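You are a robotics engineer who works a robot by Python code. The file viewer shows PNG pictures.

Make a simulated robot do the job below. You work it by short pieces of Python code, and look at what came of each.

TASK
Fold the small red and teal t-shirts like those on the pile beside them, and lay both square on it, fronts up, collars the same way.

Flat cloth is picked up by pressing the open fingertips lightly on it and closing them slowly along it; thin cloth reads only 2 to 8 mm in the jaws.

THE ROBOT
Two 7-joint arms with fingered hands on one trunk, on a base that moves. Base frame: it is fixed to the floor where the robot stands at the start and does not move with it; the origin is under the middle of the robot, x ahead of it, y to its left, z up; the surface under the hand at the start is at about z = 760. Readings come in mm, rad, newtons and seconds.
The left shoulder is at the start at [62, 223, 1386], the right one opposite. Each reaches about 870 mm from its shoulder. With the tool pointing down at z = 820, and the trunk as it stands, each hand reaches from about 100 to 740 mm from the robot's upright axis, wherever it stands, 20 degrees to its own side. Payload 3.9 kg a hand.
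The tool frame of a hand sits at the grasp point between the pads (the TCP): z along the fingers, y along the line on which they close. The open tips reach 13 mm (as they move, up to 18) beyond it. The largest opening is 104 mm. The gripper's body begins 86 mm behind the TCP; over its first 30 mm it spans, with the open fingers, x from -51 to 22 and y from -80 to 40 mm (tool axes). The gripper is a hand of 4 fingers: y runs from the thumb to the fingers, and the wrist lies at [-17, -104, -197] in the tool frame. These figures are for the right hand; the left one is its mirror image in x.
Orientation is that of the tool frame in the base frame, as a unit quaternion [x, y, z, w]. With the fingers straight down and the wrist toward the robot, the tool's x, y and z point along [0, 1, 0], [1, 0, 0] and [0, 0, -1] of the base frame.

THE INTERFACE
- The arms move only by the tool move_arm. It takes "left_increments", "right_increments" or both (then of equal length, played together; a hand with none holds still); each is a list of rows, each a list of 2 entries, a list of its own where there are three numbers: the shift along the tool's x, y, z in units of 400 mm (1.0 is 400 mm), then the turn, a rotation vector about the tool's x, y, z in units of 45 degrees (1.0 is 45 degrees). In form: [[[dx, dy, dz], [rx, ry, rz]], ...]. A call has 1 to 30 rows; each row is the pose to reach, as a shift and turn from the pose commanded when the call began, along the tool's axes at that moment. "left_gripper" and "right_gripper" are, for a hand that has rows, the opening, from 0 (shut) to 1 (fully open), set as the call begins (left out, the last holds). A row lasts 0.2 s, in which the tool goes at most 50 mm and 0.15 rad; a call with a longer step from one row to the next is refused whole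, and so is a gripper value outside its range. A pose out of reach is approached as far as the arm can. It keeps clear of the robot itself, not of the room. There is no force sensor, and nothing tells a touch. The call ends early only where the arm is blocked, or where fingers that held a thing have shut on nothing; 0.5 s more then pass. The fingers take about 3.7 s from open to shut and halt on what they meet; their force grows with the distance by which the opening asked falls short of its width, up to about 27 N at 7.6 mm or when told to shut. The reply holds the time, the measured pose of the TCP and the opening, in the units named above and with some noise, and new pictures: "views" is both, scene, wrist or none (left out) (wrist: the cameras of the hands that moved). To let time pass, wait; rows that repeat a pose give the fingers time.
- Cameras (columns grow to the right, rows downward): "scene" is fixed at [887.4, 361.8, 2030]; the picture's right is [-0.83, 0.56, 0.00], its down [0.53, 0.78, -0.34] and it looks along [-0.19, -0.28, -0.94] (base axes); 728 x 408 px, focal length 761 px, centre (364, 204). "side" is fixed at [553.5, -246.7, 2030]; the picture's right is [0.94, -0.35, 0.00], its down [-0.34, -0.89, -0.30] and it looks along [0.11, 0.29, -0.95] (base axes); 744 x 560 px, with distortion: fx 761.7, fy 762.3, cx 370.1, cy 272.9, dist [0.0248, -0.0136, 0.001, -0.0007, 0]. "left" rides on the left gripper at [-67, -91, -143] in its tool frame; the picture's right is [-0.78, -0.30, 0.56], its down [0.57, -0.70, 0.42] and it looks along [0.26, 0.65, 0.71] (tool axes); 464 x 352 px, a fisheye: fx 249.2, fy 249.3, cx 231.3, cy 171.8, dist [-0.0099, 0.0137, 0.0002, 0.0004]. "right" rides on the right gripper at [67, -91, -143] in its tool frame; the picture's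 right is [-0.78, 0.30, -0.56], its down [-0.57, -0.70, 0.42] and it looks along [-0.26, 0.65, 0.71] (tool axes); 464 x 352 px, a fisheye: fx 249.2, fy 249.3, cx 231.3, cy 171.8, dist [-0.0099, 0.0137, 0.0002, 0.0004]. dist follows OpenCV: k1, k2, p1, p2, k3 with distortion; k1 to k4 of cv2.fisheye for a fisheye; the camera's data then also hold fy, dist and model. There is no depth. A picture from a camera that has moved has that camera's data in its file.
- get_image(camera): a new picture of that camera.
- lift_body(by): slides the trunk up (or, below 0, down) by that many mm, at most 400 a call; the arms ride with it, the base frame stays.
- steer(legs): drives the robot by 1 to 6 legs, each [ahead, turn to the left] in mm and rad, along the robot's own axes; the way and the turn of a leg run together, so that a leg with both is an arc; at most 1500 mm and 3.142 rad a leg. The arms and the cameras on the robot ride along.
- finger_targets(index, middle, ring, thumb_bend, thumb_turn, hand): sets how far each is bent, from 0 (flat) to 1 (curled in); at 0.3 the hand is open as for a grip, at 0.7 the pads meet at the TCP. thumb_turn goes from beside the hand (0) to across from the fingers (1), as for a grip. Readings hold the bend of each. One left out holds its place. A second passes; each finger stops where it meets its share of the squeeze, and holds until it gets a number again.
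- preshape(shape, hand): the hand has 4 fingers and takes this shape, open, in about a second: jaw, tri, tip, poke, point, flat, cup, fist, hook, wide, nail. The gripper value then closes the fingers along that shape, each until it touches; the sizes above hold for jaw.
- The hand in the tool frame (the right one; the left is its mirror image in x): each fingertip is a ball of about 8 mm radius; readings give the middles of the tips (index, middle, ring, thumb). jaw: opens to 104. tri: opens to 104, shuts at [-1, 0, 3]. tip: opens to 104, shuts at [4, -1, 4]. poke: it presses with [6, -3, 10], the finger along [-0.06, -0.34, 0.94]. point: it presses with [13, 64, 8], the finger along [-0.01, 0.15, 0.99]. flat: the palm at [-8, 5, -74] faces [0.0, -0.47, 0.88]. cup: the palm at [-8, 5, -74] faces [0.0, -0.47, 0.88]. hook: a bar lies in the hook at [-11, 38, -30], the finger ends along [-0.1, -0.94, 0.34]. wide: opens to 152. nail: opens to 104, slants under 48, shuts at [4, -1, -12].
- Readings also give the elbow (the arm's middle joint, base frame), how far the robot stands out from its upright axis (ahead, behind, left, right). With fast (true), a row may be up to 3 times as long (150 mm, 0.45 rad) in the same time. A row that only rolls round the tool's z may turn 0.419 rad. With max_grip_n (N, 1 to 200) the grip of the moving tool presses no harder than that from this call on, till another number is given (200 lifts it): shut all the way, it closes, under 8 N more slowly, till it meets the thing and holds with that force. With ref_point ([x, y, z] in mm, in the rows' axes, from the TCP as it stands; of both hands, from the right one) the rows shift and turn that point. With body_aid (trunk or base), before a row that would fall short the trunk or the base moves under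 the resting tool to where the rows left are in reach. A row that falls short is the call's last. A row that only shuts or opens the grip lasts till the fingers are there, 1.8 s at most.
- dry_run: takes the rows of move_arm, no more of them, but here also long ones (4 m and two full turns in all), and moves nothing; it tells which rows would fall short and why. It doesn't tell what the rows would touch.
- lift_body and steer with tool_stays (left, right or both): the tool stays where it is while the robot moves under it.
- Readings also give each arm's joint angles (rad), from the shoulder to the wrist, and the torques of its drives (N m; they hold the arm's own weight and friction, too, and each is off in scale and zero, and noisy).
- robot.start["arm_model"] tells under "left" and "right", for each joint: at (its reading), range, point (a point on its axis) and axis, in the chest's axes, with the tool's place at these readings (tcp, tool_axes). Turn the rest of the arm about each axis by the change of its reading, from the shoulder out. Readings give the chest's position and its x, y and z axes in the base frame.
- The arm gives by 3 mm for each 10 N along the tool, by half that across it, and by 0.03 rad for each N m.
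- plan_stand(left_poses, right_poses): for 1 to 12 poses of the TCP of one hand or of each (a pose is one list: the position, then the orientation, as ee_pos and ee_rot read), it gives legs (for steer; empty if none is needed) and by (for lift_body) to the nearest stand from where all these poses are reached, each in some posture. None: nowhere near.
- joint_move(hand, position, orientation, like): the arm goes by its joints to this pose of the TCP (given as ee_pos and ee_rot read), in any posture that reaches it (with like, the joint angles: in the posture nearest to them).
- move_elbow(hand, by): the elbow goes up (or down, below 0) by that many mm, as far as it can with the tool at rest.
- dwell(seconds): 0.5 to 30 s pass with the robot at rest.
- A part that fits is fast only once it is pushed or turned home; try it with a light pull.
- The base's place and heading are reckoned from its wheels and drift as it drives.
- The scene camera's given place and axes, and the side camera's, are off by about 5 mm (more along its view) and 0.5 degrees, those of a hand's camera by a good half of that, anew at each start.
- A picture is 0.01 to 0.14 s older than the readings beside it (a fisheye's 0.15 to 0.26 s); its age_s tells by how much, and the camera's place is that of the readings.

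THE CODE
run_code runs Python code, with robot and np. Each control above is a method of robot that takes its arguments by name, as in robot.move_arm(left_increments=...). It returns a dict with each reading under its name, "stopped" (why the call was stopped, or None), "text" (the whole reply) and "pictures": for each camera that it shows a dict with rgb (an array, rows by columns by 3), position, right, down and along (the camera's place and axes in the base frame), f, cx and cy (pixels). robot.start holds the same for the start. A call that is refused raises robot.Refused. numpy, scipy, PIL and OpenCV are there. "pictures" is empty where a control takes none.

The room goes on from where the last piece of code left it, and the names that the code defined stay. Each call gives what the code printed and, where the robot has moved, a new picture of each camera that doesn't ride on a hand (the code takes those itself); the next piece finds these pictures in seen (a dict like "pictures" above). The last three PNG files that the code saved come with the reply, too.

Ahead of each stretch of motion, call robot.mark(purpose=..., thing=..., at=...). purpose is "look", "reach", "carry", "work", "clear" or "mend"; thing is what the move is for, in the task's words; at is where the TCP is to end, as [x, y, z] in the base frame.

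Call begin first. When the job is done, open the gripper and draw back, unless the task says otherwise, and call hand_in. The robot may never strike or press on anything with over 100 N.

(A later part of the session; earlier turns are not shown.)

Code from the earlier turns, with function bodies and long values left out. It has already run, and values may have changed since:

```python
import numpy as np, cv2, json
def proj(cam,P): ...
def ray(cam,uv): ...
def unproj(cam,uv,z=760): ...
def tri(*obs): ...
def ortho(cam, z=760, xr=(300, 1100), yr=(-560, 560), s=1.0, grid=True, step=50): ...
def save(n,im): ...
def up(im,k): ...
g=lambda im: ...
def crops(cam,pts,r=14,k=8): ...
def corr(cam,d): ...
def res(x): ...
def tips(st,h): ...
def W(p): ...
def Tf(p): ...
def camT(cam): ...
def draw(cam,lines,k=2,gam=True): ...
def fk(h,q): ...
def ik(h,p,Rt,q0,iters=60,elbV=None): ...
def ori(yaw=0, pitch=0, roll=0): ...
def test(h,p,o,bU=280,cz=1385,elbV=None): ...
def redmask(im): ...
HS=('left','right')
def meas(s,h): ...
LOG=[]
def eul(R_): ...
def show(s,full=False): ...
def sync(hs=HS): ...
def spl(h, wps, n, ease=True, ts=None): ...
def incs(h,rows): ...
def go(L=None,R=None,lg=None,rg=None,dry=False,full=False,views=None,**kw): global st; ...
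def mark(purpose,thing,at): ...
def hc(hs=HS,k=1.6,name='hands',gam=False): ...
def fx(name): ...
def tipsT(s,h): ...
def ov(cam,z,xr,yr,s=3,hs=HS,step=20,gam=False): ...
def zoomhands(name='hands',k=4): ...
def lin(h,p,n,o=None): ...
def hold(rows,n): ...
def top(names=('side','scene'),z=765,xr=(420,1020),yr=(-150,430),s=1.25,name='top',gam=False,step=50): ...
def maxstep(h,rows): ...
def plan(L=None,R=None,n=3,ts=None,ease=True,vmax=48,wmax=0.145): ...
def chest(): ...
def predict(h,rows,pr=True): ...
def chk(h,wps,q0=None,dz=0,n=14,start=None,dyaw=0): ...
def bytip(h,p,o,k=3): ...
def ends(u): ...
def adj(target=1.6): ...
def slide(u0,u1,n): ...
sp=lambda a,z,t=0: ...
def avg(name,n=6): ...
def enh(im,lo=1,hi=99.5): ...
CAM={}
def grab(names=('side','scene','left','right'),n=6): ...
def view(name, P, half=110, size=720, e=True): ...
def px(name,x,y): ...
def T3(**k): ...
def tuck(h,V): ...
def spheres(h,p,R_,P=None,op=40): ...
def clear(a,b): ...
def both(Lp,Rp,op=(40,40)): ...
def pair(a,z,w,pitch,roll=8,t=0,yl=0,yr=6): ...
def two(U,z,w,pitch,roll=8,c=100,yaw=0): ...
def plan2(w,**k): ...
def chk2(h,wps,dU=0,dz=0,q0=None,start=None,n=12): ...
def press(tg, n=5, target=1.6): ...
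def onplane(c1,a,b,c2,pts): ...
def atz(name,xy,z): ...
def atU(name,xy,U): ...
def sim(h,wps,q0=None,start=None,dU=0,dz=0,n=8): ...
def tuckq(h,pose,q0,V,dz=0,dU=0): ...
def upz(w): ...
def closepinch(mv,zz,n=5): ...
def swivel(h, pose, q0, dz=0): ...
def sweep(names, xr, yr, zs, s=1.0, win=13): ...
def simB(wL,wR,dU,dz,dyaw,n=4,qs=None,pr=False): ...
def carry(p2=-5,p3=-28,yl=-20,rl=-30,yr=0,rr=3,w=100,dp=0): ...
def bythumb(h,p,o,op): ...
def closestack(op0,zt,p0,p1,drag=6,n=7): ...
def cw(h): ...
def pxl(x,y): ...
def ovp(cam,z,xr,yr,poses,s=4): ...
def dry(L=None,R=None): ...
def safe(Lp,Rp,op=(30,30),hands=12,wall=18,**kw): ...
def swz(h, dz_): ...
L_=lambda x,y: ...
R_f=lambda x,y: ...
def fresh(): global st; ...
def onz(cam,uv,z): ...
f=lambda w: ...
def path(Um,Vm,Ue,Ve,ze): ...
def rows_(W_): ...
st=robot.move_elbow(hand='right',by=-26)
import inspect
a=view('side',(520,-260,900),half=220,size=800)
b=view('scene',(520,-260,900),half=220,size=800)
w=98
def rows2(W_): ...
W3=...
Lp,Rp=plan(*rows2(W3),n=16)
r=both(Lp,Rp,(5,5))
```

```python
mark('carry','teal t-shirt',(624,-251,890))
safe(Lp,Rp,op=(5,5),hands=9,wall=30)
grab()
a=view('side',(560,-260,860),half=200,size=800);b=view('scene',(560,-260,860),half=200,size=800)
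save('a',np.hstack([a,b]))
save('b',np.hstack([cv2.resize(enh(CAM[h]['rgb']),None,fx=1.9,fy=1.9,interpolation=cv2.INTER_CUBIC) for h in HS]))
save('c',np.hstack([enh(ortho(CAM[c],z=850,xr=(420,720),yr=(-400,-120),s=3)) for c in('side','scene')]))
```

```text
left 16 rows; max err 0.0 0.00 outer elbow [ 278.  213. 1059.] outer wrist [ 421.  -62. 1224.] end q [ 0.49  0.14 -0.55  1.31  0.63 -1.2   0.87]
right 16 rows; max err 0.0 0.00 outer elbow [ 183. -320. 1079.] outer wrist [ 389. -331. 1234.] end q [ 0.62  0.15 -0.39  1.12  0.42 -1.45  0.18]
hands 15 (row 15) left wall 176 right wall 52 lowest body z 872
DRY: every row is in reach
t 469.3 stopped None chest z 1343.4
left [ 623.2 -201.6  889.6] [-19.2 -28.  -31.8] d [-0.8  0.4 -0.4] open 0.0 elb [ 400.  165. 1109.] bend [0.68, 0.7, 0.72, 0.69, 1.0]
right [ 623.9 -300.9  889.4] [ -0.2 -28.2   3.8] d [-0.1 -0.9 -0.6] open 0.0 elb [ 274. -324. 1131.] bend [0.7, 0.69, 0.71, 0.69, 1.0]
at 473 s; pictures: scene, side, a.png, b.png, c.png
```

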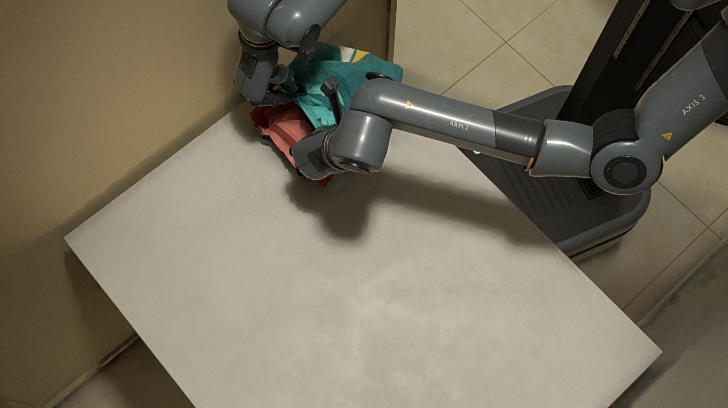

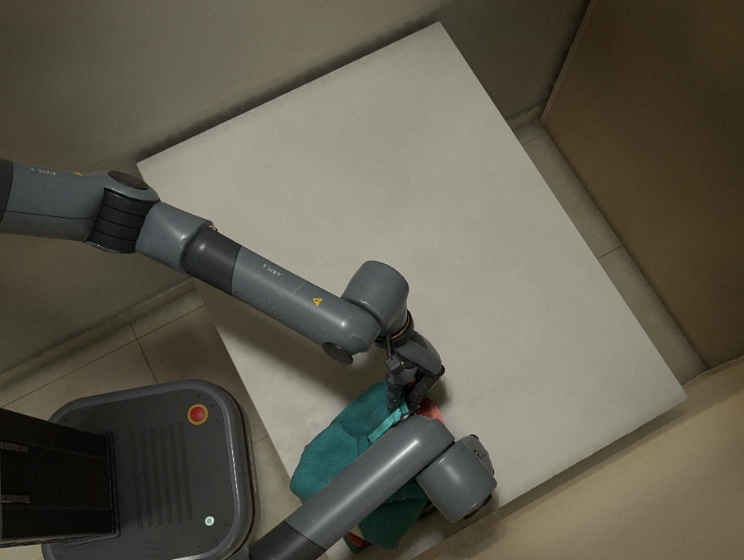

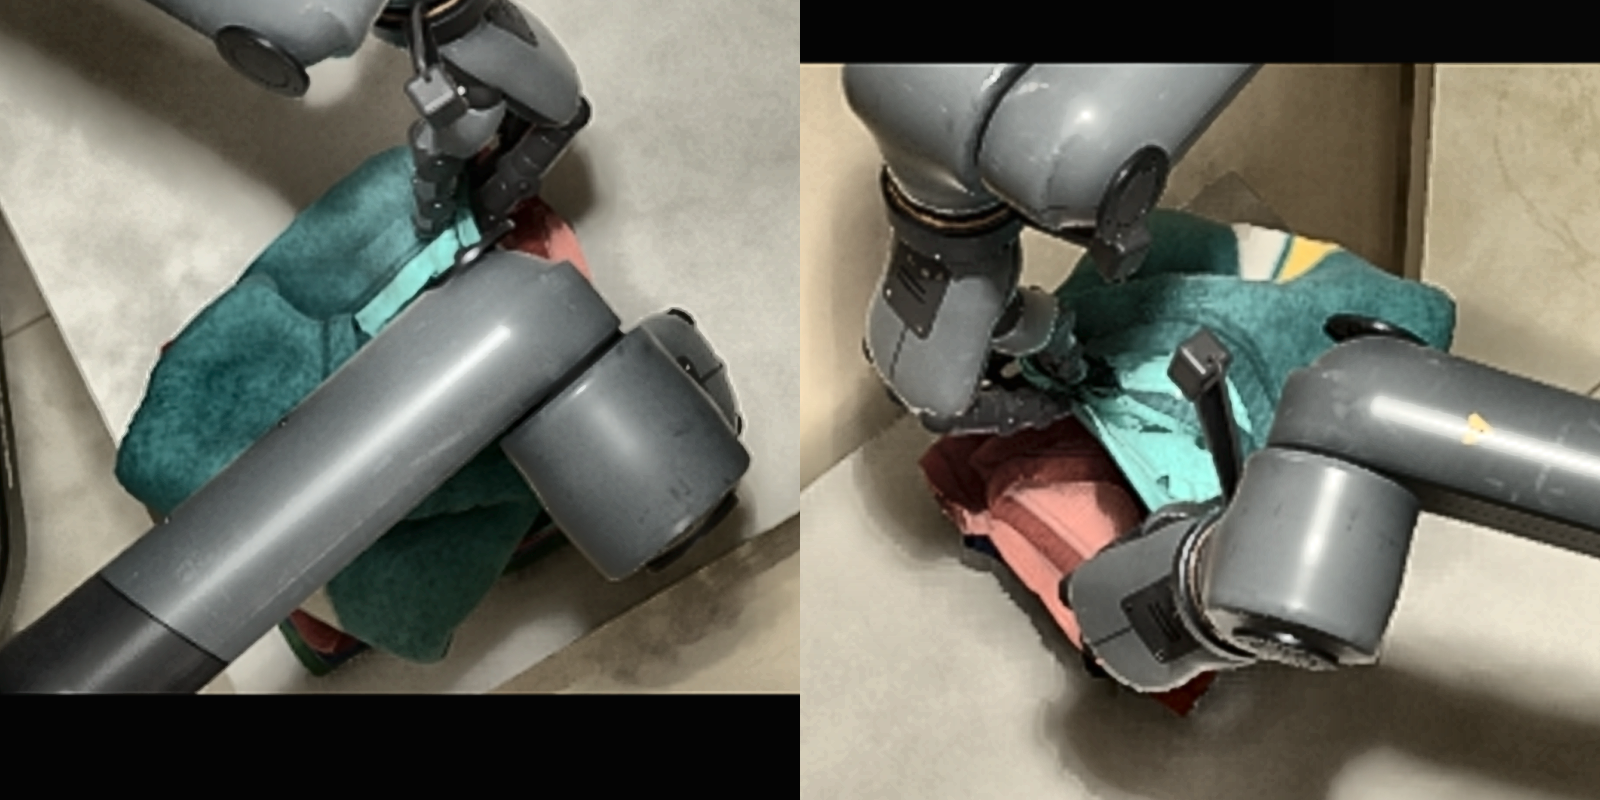

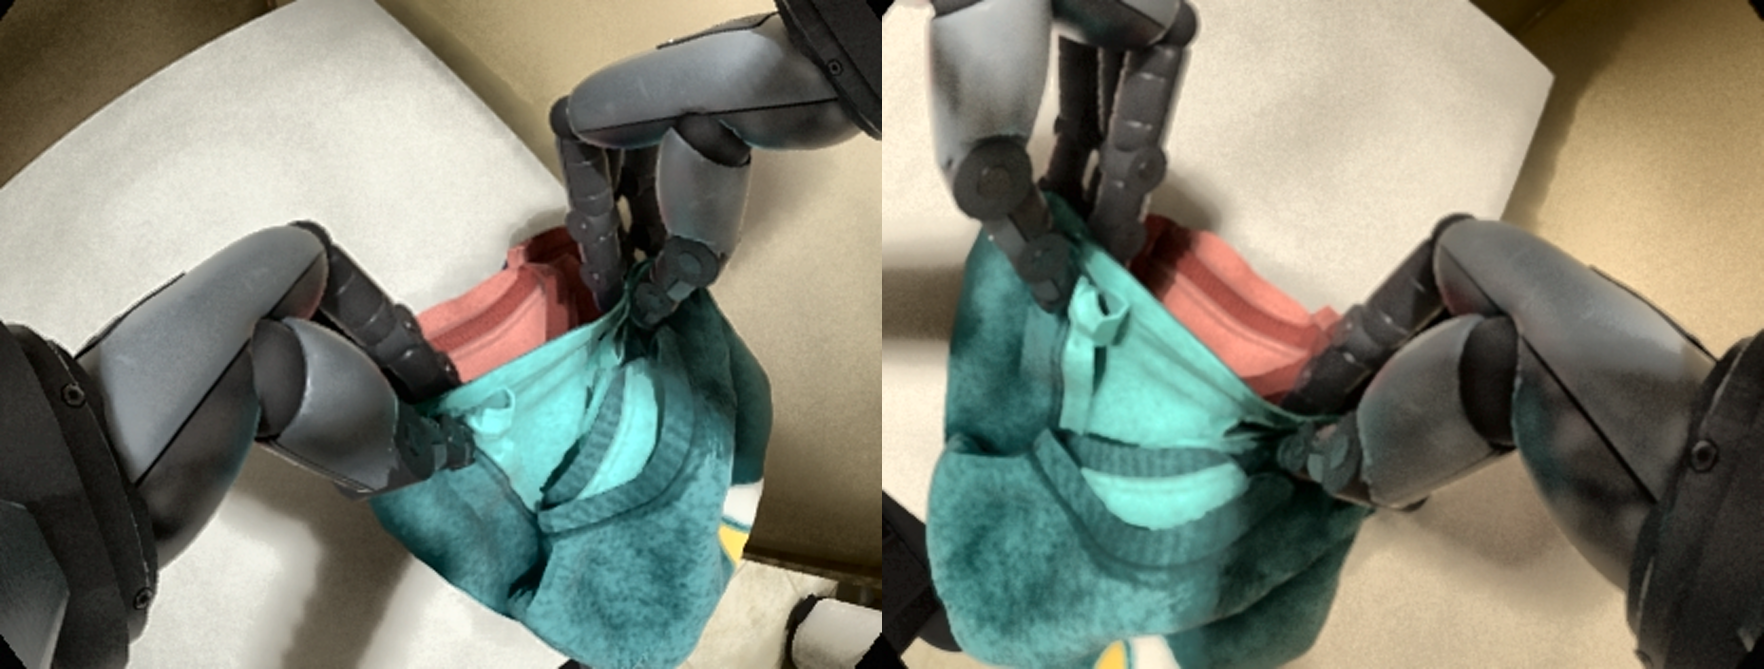

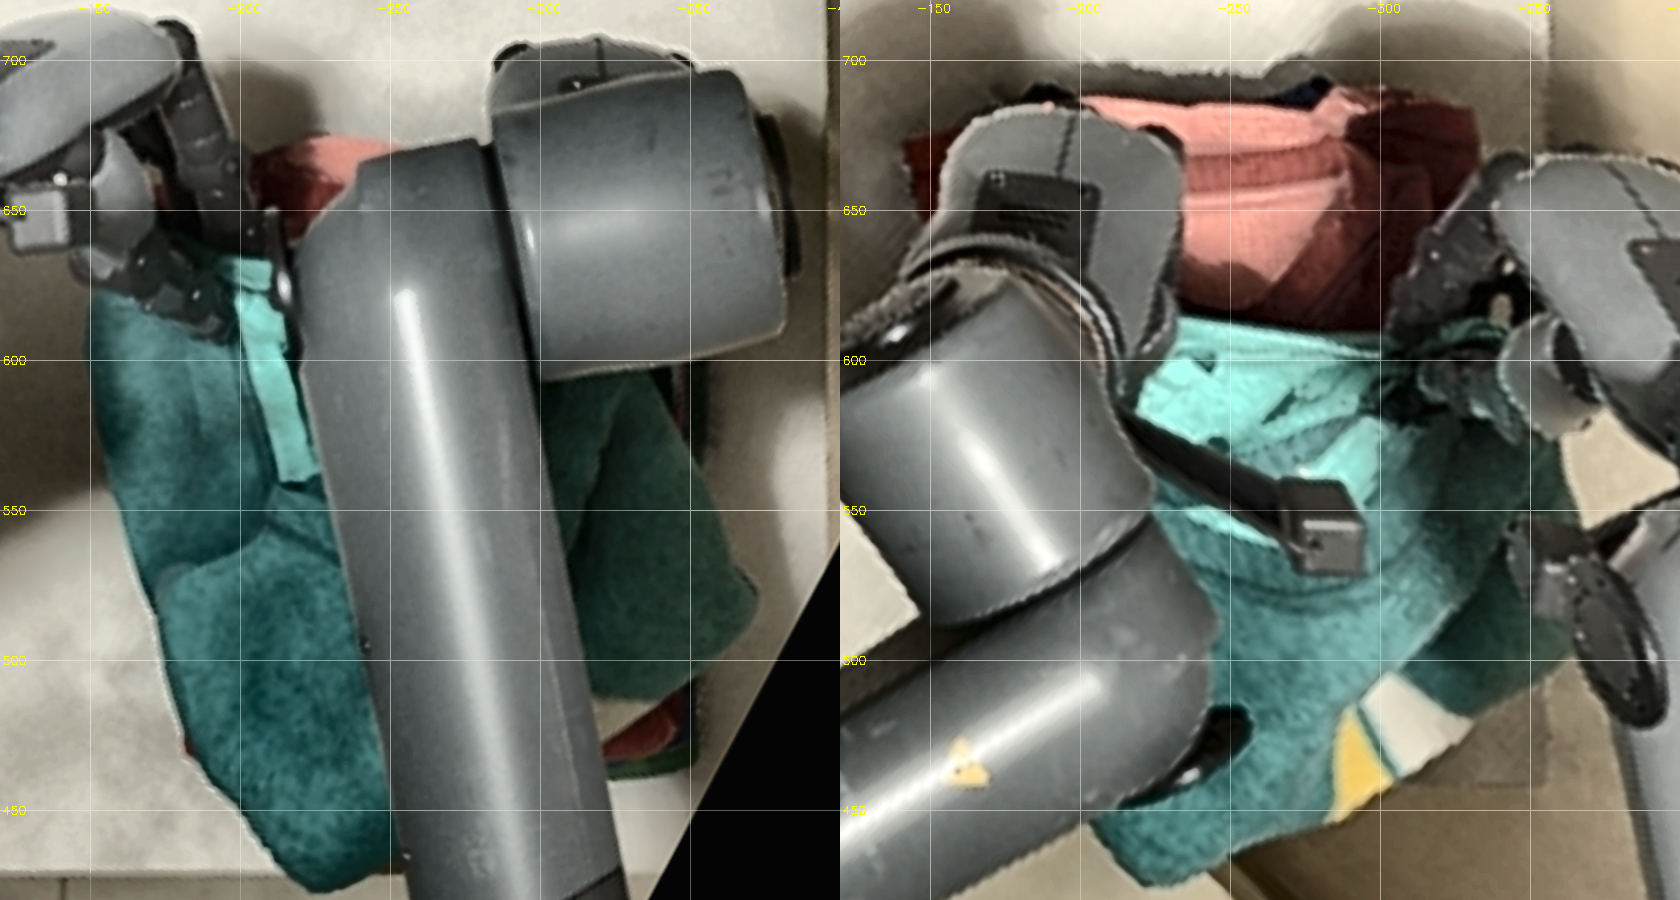

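```python
for c in CAM: print(c,np.round(CAM[c]['position']))
P=(530,-245,865)
ims=[view(c,P,half=170,size=800) for c in('side','scene','left','right')]
save('a',np.hstack(ims[:2]));save('b',np.hstack(ims[2:]))
save('c',np.hstack([enh(ortho(CAM[c],z=865,xr=(400,700),yr=(-400,-120),s=3)) for c in('left','right')]))
```

```text
side [ 517. -315. 2026.]
scene [ 927.  249. 2031.]
left [ 623. -181. 1070.]
right [ 613. -243. 1062.]
at 473 s; pictures: a.png, b.png, c.png
```

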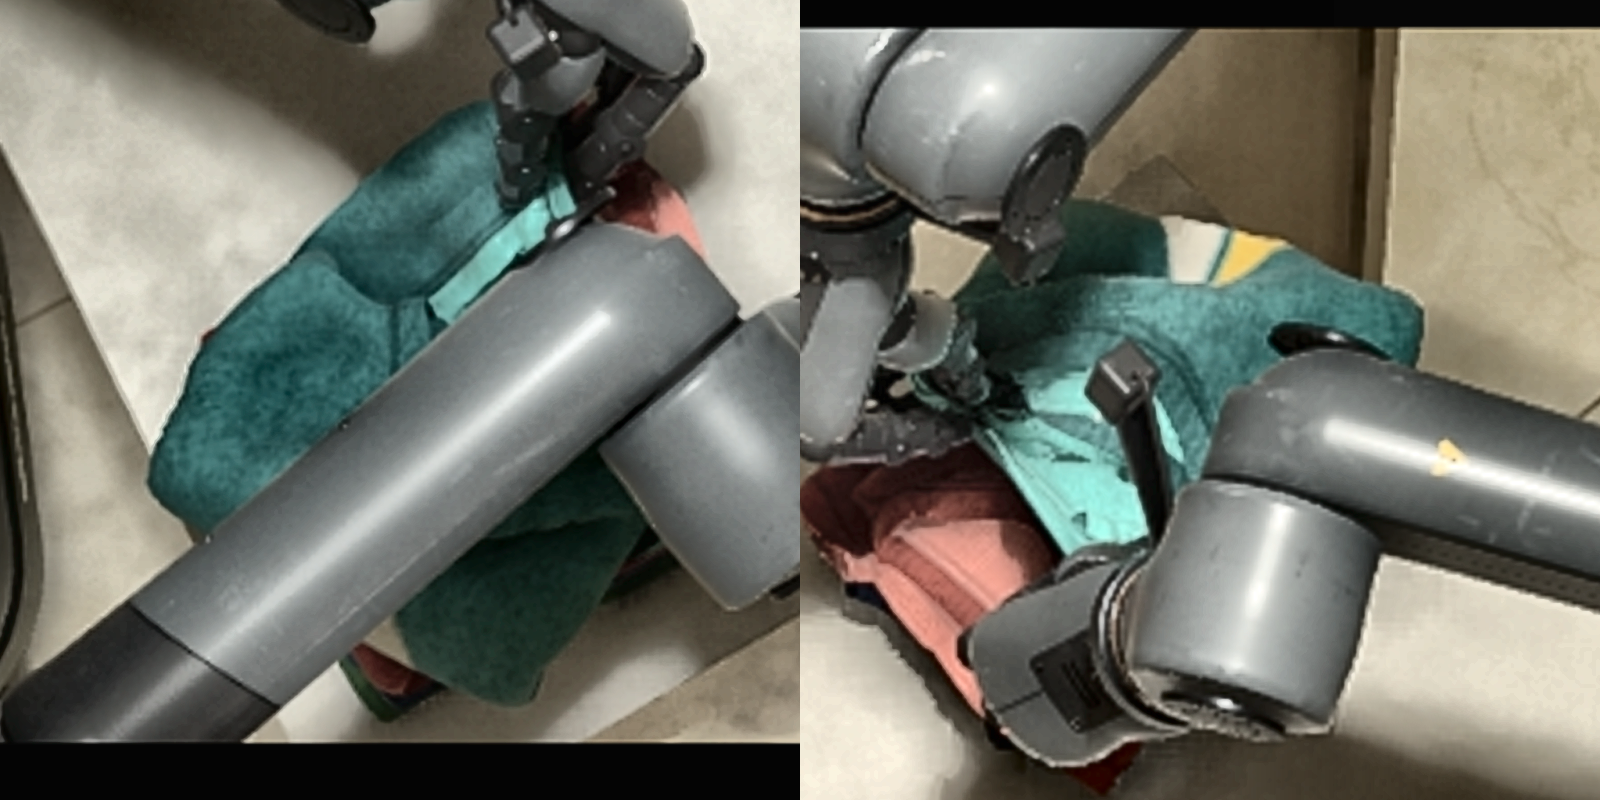

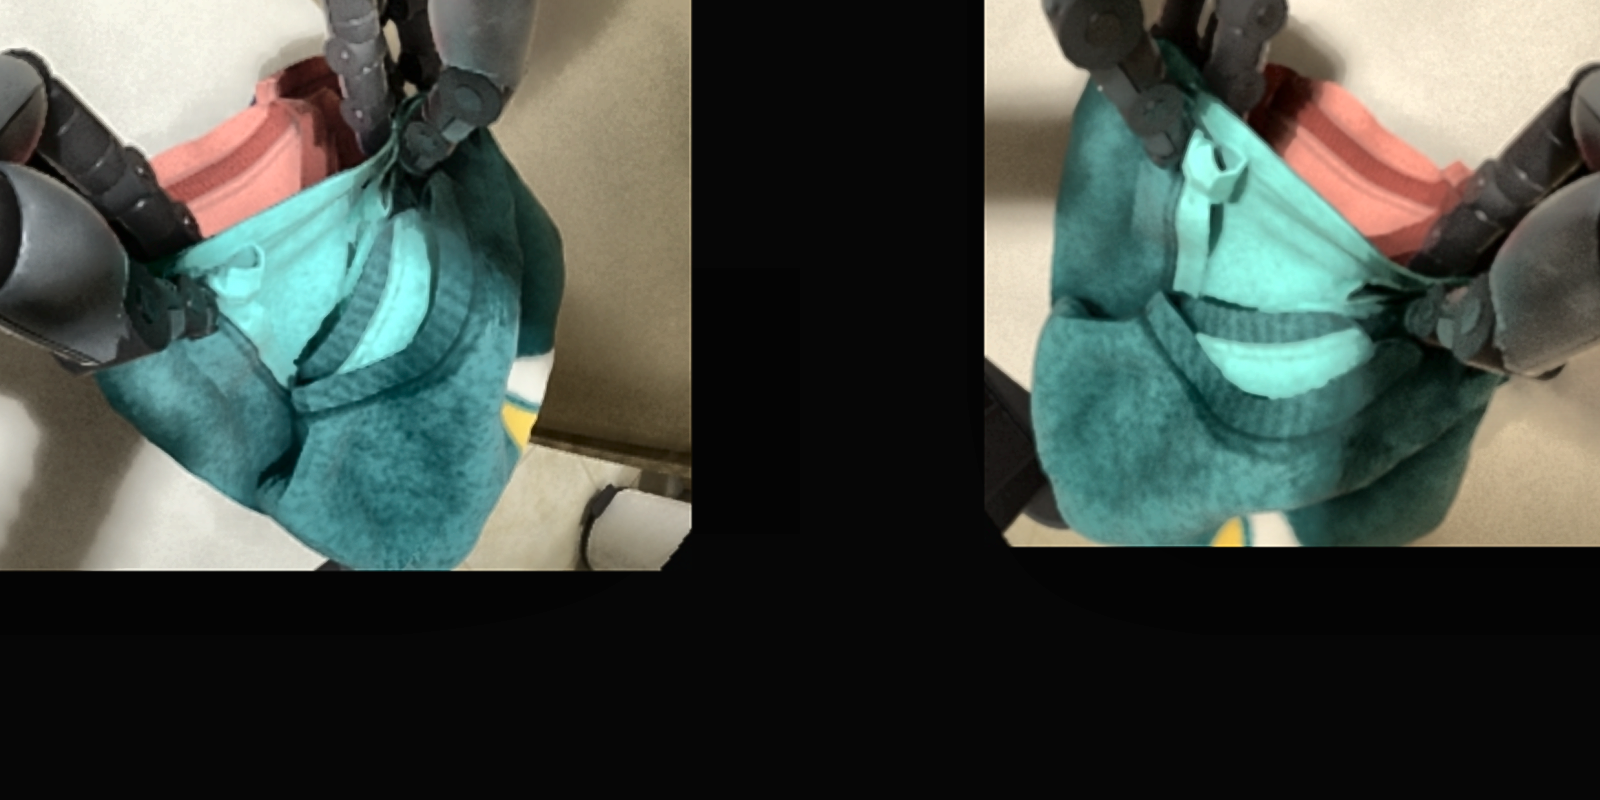

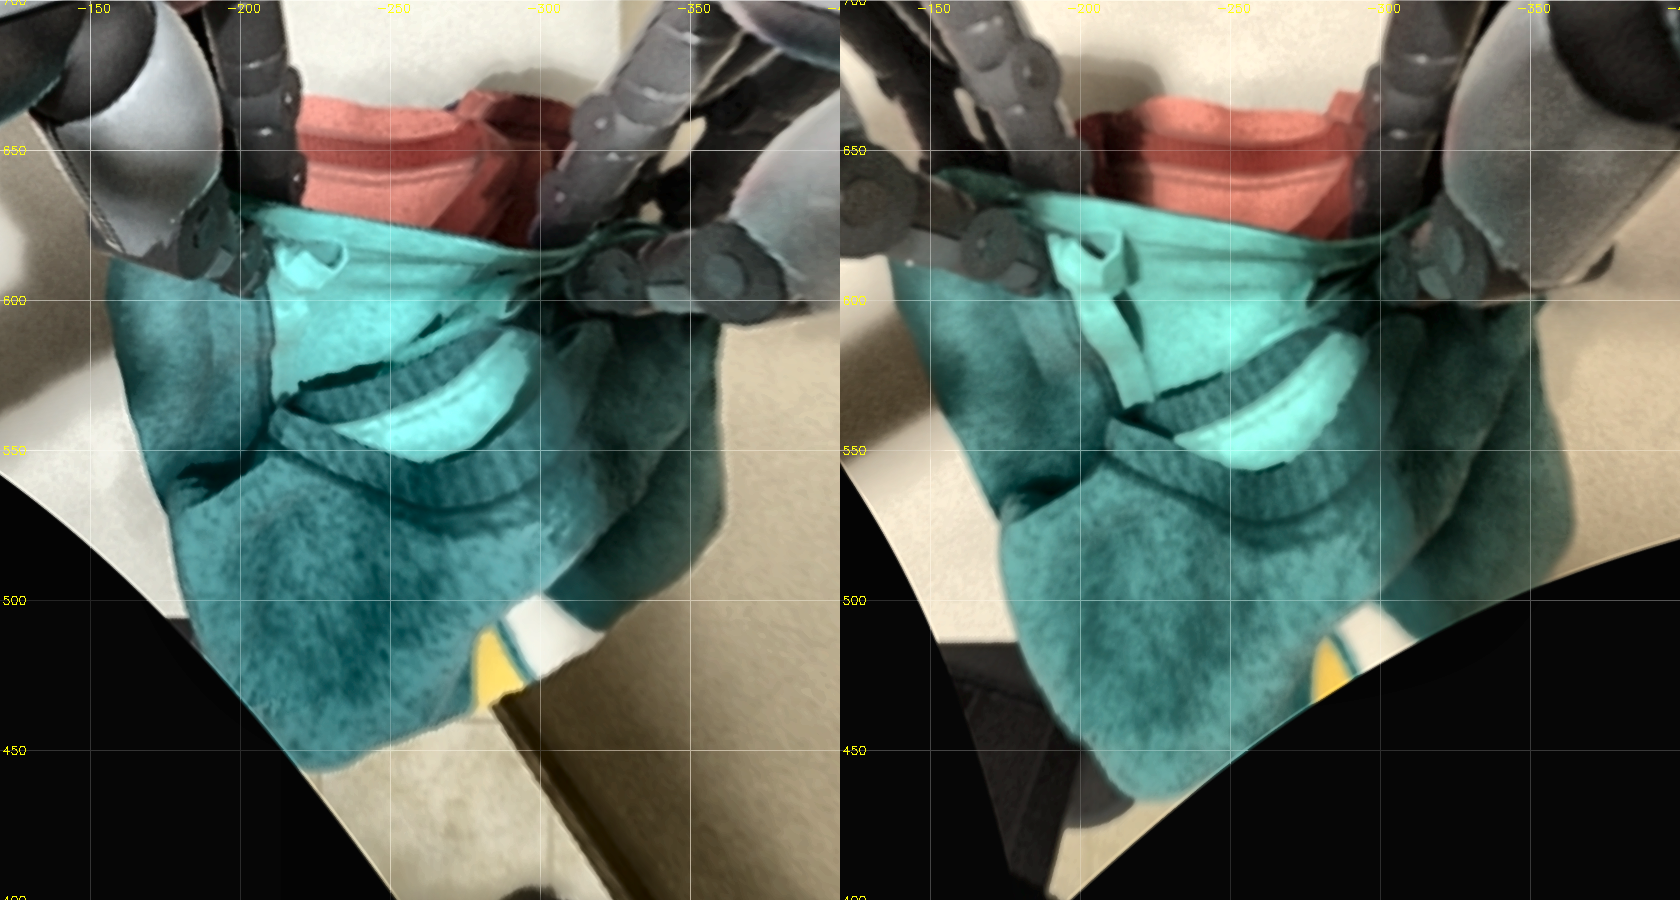

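```python
print('collar tip',T3(side=(428,302),left=(293,392),right=(360,295)))
print('shoulder',T3(side=(300,255),left=(262,487),right=(258,303)))
print('print a',T3(scene=(430,230),left=(538,408)))
print('print b',T3(scene=(412,283),left=(505,400),right=(445,518)))
print('near lobe',T3(side=(152,495),scene=(620,305)))
print('loop',T3(left=(250,262),right=(425,158)))
Z,b=sweep(('left','right','side'),(420,690),(-390,-130),np.arange(815,915,2.),s=1.5,win=19)
Z2,b2=sweep(('left','right'),(420,690),(-390,-130),np.arange(815,915,2.),s=1.5,win=19)
np.set_printoptions(linewidth=200)
Vs=list(range(-150,-380,-15));print('    ',' '.join('%4d'%v for v in Vs))
for U in range(680,420,-15):
    print(U,' ',' '.join('%4d'%Z2[int((690-U)*1.5),int((-130-v)*1.5)] if b2[int((690-U)*1.5),int((-130-v)*1.5)]>0.35 else '   .' for v in Vs))
```

```text
collar tip (array([ 559.495, -213.016,  860.125]), array([2.2, 2.2, 2.9]))
shoulder (array([ 525.232, -173.643,  847.136]), array([5.2, 9.7, 5.3]))
print a (array([ 458.629, -308.203,  844.892]), array([0.2, 0.2]))
print b (array([ 489.079, -285.023,  863.83 ]), array([0.5, 1.4, 1.2]))
near lobe (array([ 420.707, -227.72 ,  841.065]), array([1.1, 1.1]))
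loop (array([ 616.633, -216.312,  920.167]), array([0.3, 0.3]))
     -150 -165 -180 -195 -210 -225 -240 -255 -270 -285 -300 -315 -330 -345 -360 -375
680      .  851    .    .    .  841  825  815  841  835  821    .    .  839  815    .
665      .  815  865  815    .  849  817  853  839  867  827    .    .  815    .    .
650      .    .  845  825  815  859  859  843  839  833  823  815  869  849  825    .
635    815    .    .    .  815  853  839  833  831  835  829    .    .  889    .    .
620      .    .    .    .    .  903  889  855  843  843    .    .    .    .    .    .
605      .  903  909  901    .    .  867  863  903  857  913  907    .  913  907  913
590    831  815  905  893  827    .  829  865  877  879  895  893  877  885  899  891
575    893  893  829  881  865  833  839  835  873  877  879  833  897  881  867  847
560    869  883    .    .    .  825  851  855  875  895  887  891  891  879  867    .
545    895  879    .  855    .    .  905  865  855  901  889  841  889  873  861  851
530    899  913  877  859  871    .  875  885  817  879  877  893  875  867  857  853
515      .  819  881  875  869    .    .  905  857  853  891  875  865  869  847  847
500      .    .  853  893  879    .    .  887    .  829  885  865  817  841  841  833
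485      .    .  837  897  901    .  887  871    .  885  881  871  839    .    .  815
470      .    .  815    .  897  895  877  851  863  869  821    .  817    .    .    .
455      .    .    .    .    .    .    .    .    .    .    .    .    .    .    .    .
440      .    .    .    .    .    .    .    .    .    .    .    .    .    .    .    .
425      .    .    .    .    .    .    .    .    .    .    .    .    .    .    .    .
at 473 s; pictures: none, as the robot has not moved
```

```python
W4=[(670,0,-251,882,-28,-19,-32,0,4),(715,0,-251,866,-28,-19,-32,0,4)]
Lp,Rp=plan(*rows2(W4),n=8)
print(both(Lp,Rp,(5,5)));dry(Lp,Rp)
for pose in [((745,-205,862),(-19,-28,-32)),((715,-202,830),(-19,-40,-32)),((735,-202,830),(-19,-35,-32))]:
    L2,_=plan(f([pose]),None,n=8);predict('left',L2)
# earlier pinches for reference
for r in LOG[-22:]:
    print(r['time_s'],[ (np.round(meas(r,h)[0]).tolist(),np.round(eul(meas(r,h)[1])).tolist(),r[h+'_opening'],r[h+'_bend'][:4]) for h in HS])
```

```text
left 8 rows; max err 0.0 0.00 outer elbow [ 402.  163. 1111.] outer wrist [ 737.  -84. 1054.] end q [ 0.92  0.09 -0.61  0.57  1.   -0.96  0.57]
right 8 rows; max err 37.9 0.02 outer elbow [ 278. -323. 1134.] outer wrist [ 685. -331. 1099.] end q [ 1.17  0.16 -1.46  0.41  1.58 -0.98  0.18]
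hands 15 (row 0) left wall 226 right wall 46 lowest body z 848
(np.float64(14.79362813610544), np.float64(226.34734608280098), np.float64(45.972814136528086), np.float64(37.90389377518362))
DRY: right hand would fall short: row 6, 7, 8 (row 6: the arm is stretched; short by 14.0 mm and 0.0 rad; the last pose is in reach with the trunk moved by -100.0 mm; with body_aid the robot looks for a place from which the rows are in reach)
left 8 rows; max err 39.2 0.03 outer elbow [ 403.  162. 1112.] outer wrist [ 735.  -78. 1044.] end q [ 1.02  0.22 -1.16  0.6   1.54 -0.82  0.62]
left 8 rows; max err 62.2 0.04 outer elbow [ 403.  161. 1112.] outer wrist [ 723.  -78. 1016.] end q [ 1.02  0.1  -1.11  0.38  1.59 -0.99  0.56]
left 8 rows; max err 69.7 0.05 outer elbow [ 403.  161. 1112.] outer wrist [ 723.  -74. 1013.] end q [ 1.01  0.12 -1.12  0.42  1.59 -0.92  0.54]
402.0 [([864.0, -18.0, 771.0], [-68.0, 0.0, -0.0], 0.0, [0.69, 0.71, 0.72, 0.7]), ([588.0, -103.0, 775.0], [74.0, 0.0, -0.0], 0.0, [0.71, 0.7, 0.72, 0.7])]
404.8 [([866.0, 37.0, 794.0], [-73.0, 30.0, -1.0], 0.0, [0.7, 0.71, 0.72, 0.7]), ([585.0, 87.0, 807.0], [80.0, -33.0, -0.0], 0.0, [0.71, 0.7, 0.72, 0.7])]
406.5 [([866.0, 33.0, 794.0], [-73.0, 30.0, -1.0], 0.0, [0.7, 0.71, 0.72, 0.7]), ([583.0, 134.0, 806.0], [80.0, -17.0, 0.0], 0.0, [0.71, 0.7, 0.72, 0.7])]
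409.7 [([866.0, 122.0, 825.0], [-62.0, -10.0, -0.0], 32.7, [0.58, 0.58, 0.58, 0.57]), ([593.0, 179.0, 842.0], [70.0, -4.0, 0.0], 30.0, [0.58, 0.57, 0.58, 0.58])]
414.1 [([871.0, 159.0, 804.0], [-15.0, 1.0, -8.0], 34.0, [0.57, 0.57, 0.57, 0.56]), ([870.0, 56.0, 804.0], [15.0, 1.0, 8.0], 31.9, [0.57, 0.57, 0.57, 0.58])]
415.4 [([867.0, 158.0, 777.0], [-15.0, 1.0, -8.0], 34.0, [0.57, 0.58, 0.57, 0.56]), ([866.0, 58.0, 778.0], [15.0, 2.0, 8.0], 32.1, [0.57, 0.57, 0.57, 0.58])]
418.9 [([855.0, 162.0, 777.0], [-15.0, 1.0, -8.0], 0.0, [0.72, 0.71, 0.72, 0.72]), ([854.0, 54.0, 778.0], [15.0, 1.0, 8.0], 0.0, [0.72, 0.7, 0.72, 0.7])]
420.6 [([805.0, 162.0, 859.0], [-14.0, 5.0, -8.0], 0.0, [0.71, 0.7, 0.71, 0.72]), ([804.0, 49.0, 859.0], [14.0, 5.0, 8.0], 0.0, [0.72, 0.7, 0.72, 0.7])]
422.7 [([866.0, 162.0, 802.0], [-19.0, -0.0, -4.0], 34.4, [0.57, 0.56, 0.57, 0.56]), ([855.0, 53.0, 786.0], [16.0, 2.0, 13.0], 0.0, [0.72, 0.69, 0.72, 0.7])]
424.2 [([851.0, 147.0, 775.0], [-23.0, 0.0, -3.0], 34.4, [0.57, 0.56, 0.57, 0.56]), ([854.0, 53.0, 786.0], [16.0, 2.0, 13.0], 0.0, [0.72, 0.69, 0.72, 0.7])]
426.1 [([842.0, 151.0, 774.0], [-23.0, 0.0, -3.0], 0.0, [0.7, 0.71, 0.72, 0.7]), ([854.0, 53.0, 786.0], [16.0, 2.0, 13.0], 0.0, [0.72, 0.69, 0.72, 0.7])]
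427.8 [([805.0, 164.0, 859.0], [-15.0, 5.0, -7.0], 0.0, [0.7, 0.71, 0.72, 0.7]), ([804.0, 47.0, 860.0], [14.0, 5.0, 8.0], 0.0, [0.72, 0.69, 0.72, 0.7])]
432.5 [([556.0, 174.0, 812.0], [-8.0, 27.0, -3.0], 0.0, [0.7, 0.71, 0.72, 0.7]), ([555.0, 26.0, 812.0], [8.0, 27.0, 3.0], 0.0, [0.72, 0.69, 0.72, 0.7])]
434.0 [([568.0, 174.0, 806.0], [-8.0, 24.0, -3.0], 0.0, [0.7, 0.71, 0.72, 0.7]), ([567.0, 26.0, 807.0], [8.0, 25.0, 3.0], 0.0, [0.72, 0.69, 0.72, 0.7])]
436.8 [([598.0, 162.0, 849.0], [-16.0, -16.0, -11.0], 43.7, [0.53, 0.53, 0.53, 0.53]), ([596.0, 40.0, 849.0], [16.0, -16.0, 11.0], 42.6, [0.53, 0.53, 0.53, 0.53])]
439.6 [([474.0, 155.0, 832.0], [-18.0, -14.0, -12.0], 43.7, [0.53, 0.53, 0.53, 0.53]), ([473.0, 48.0, 832.0], [18.0, -14.0, 12.0], 42.6, [0.53, 0.53, 0.53, 0.53])]
449.0 [([523.0, 144.0, 781.0], [-10.0, 14.0, -12.0], 39.5, [0.55, 0.55, 0.54, 0.55]), ([520.0, 47.0, 782.0], [10.0, 14.0, 12.0], 39.3, [0.55, 0.55, 0.55, 0.55])]
451.6 [([534.0, 141.0, 780.0], [-10.0, 27.0, -12.0], 0.0, [0.68, 0.7, 0.71, 0.69]), ([531.0, 50.0, 781.0], [10.0, 27.0, 12.0], 0.0, [0.69, 0.69, 0.71, 0.69])]
453.4 [([544.0, 143.0, 835.0], [-10.0, 17.0, -13.0], 0.0, [0.67, 0.7, 0.72, 0.69]), ([545.0, 47.0, 835.0], [10.0, 17.0, 12.0], 0.0, [0.69, 0.69, 0.71, 0.69])]
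456.7 [([570.0, 18.0, 1039.0], [-16.0, 0.0, -22.0], 0.0, [0.68, 0.7, 0.72, 0.69]), ([570.0, -74.0, 1040.0], [6.0, 0.0, 9.0], 0.0, [0.7, 0.69, 0.71, 0.69])]
463.9 [([468.0, -200.0, 1060.0], [-19.0, -5.0, -31.0], 0.0, [0.68, 0.7, 0.72, 0.69]), ([469.0, -298.0, 1061.0], [1.0, -5.0, 4.0], 0.0, [0.7, 0.69, 0.71, 0.69])]
469.3 [([623.0, -202.0, 890.0], [-19.0, -28.0, -32.0], 0.0, [0.68, 0.7, 0.72, 0.69]), ([624.0, -301.0, 889.0], [-0.0, -28.0, 4.0], 0.0, [0.7, 0.69, 0.71, 0.69])]
at 476 s; pictures: scene, side
```

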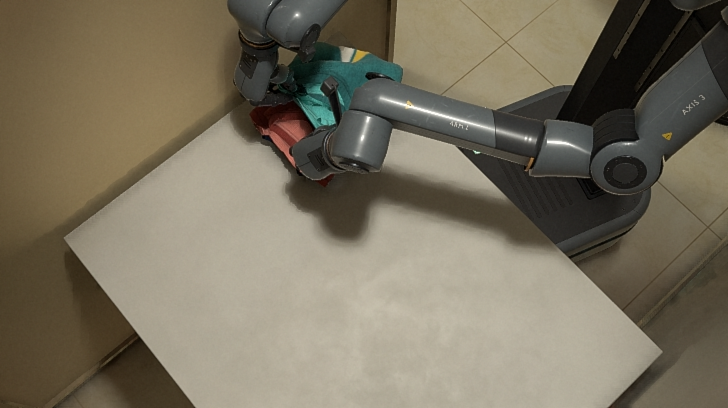

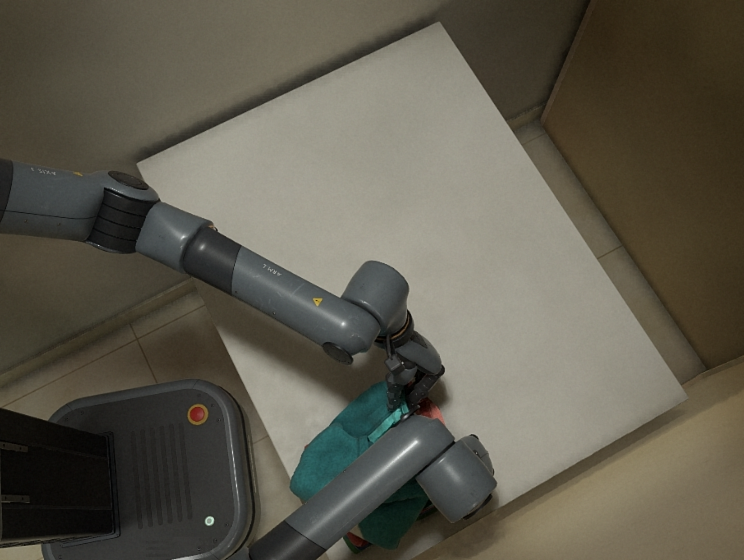

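```python
W4=[(646,0,-257,878,-28,-19,-32,0,4),(662,0,-261,864,-27,-19,-32,0,4)]
Lp,Rp=plan(*rows2(W4),n=6)
mark('mend','teal t-shirt',(662,-261,864))
r=safe(Lp,Rp,op=(5,5),hands=9,wall=30)
grab()
P=(560,-250,860)
ims=[view(c,P,half=170,size=800) for c in('side','scene','left','right')]
save('a',np.hstack(ims[:2]));save('b',np.hstack(ims[2:]))
save('c',np.hstack([enh(ortho(CAM[c],z=855,xr=(400,720),yr=(-400,-120),s=3)) for c in('side','right')]))
```

```text
left 6 rows; max err 0.0 0.00 outer elbow [ 402.  162. 1111.] outer wrist [ 649.  -85. 1077.] end q [ 0.66  0.16 -0.65  1.02  0.8  -1.02  0.81]
right 6 rows; max err 0.0 0.00 outer elbow [ 277. -324. 1133.] outer wrist [ 657. -341. 1085.] end q [ 0.82  0.15 -0.52  0.74  0.59 -1.23  0.15]
hands 15 (row 1) left wall 227 right wall 42 lowest body z 846
DRY: every row is in reach
t 477.8 stopped None chest z 1343.3
left [ 661.4 -211.7  863.7] [-18.9 -27.2 -32.3] d [-0.6  0.3 -0.3] open 0.0 elb [ 427.  137. 1134.] bend [0.68, 0.7, 0.72, 0.69, 1.0]
right [ 662.3 -311.8  863.7] [ -0.4 -27.1   3.8] d [ 0.3 -1.8 -0.3] open 0.0 elb [ 319. -305. 1166.] bend [0.7, 0.69, 0.71, 0.69, 1.0]
at 481 s; pictures: scene, side, a.png, b.png, c.png
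```

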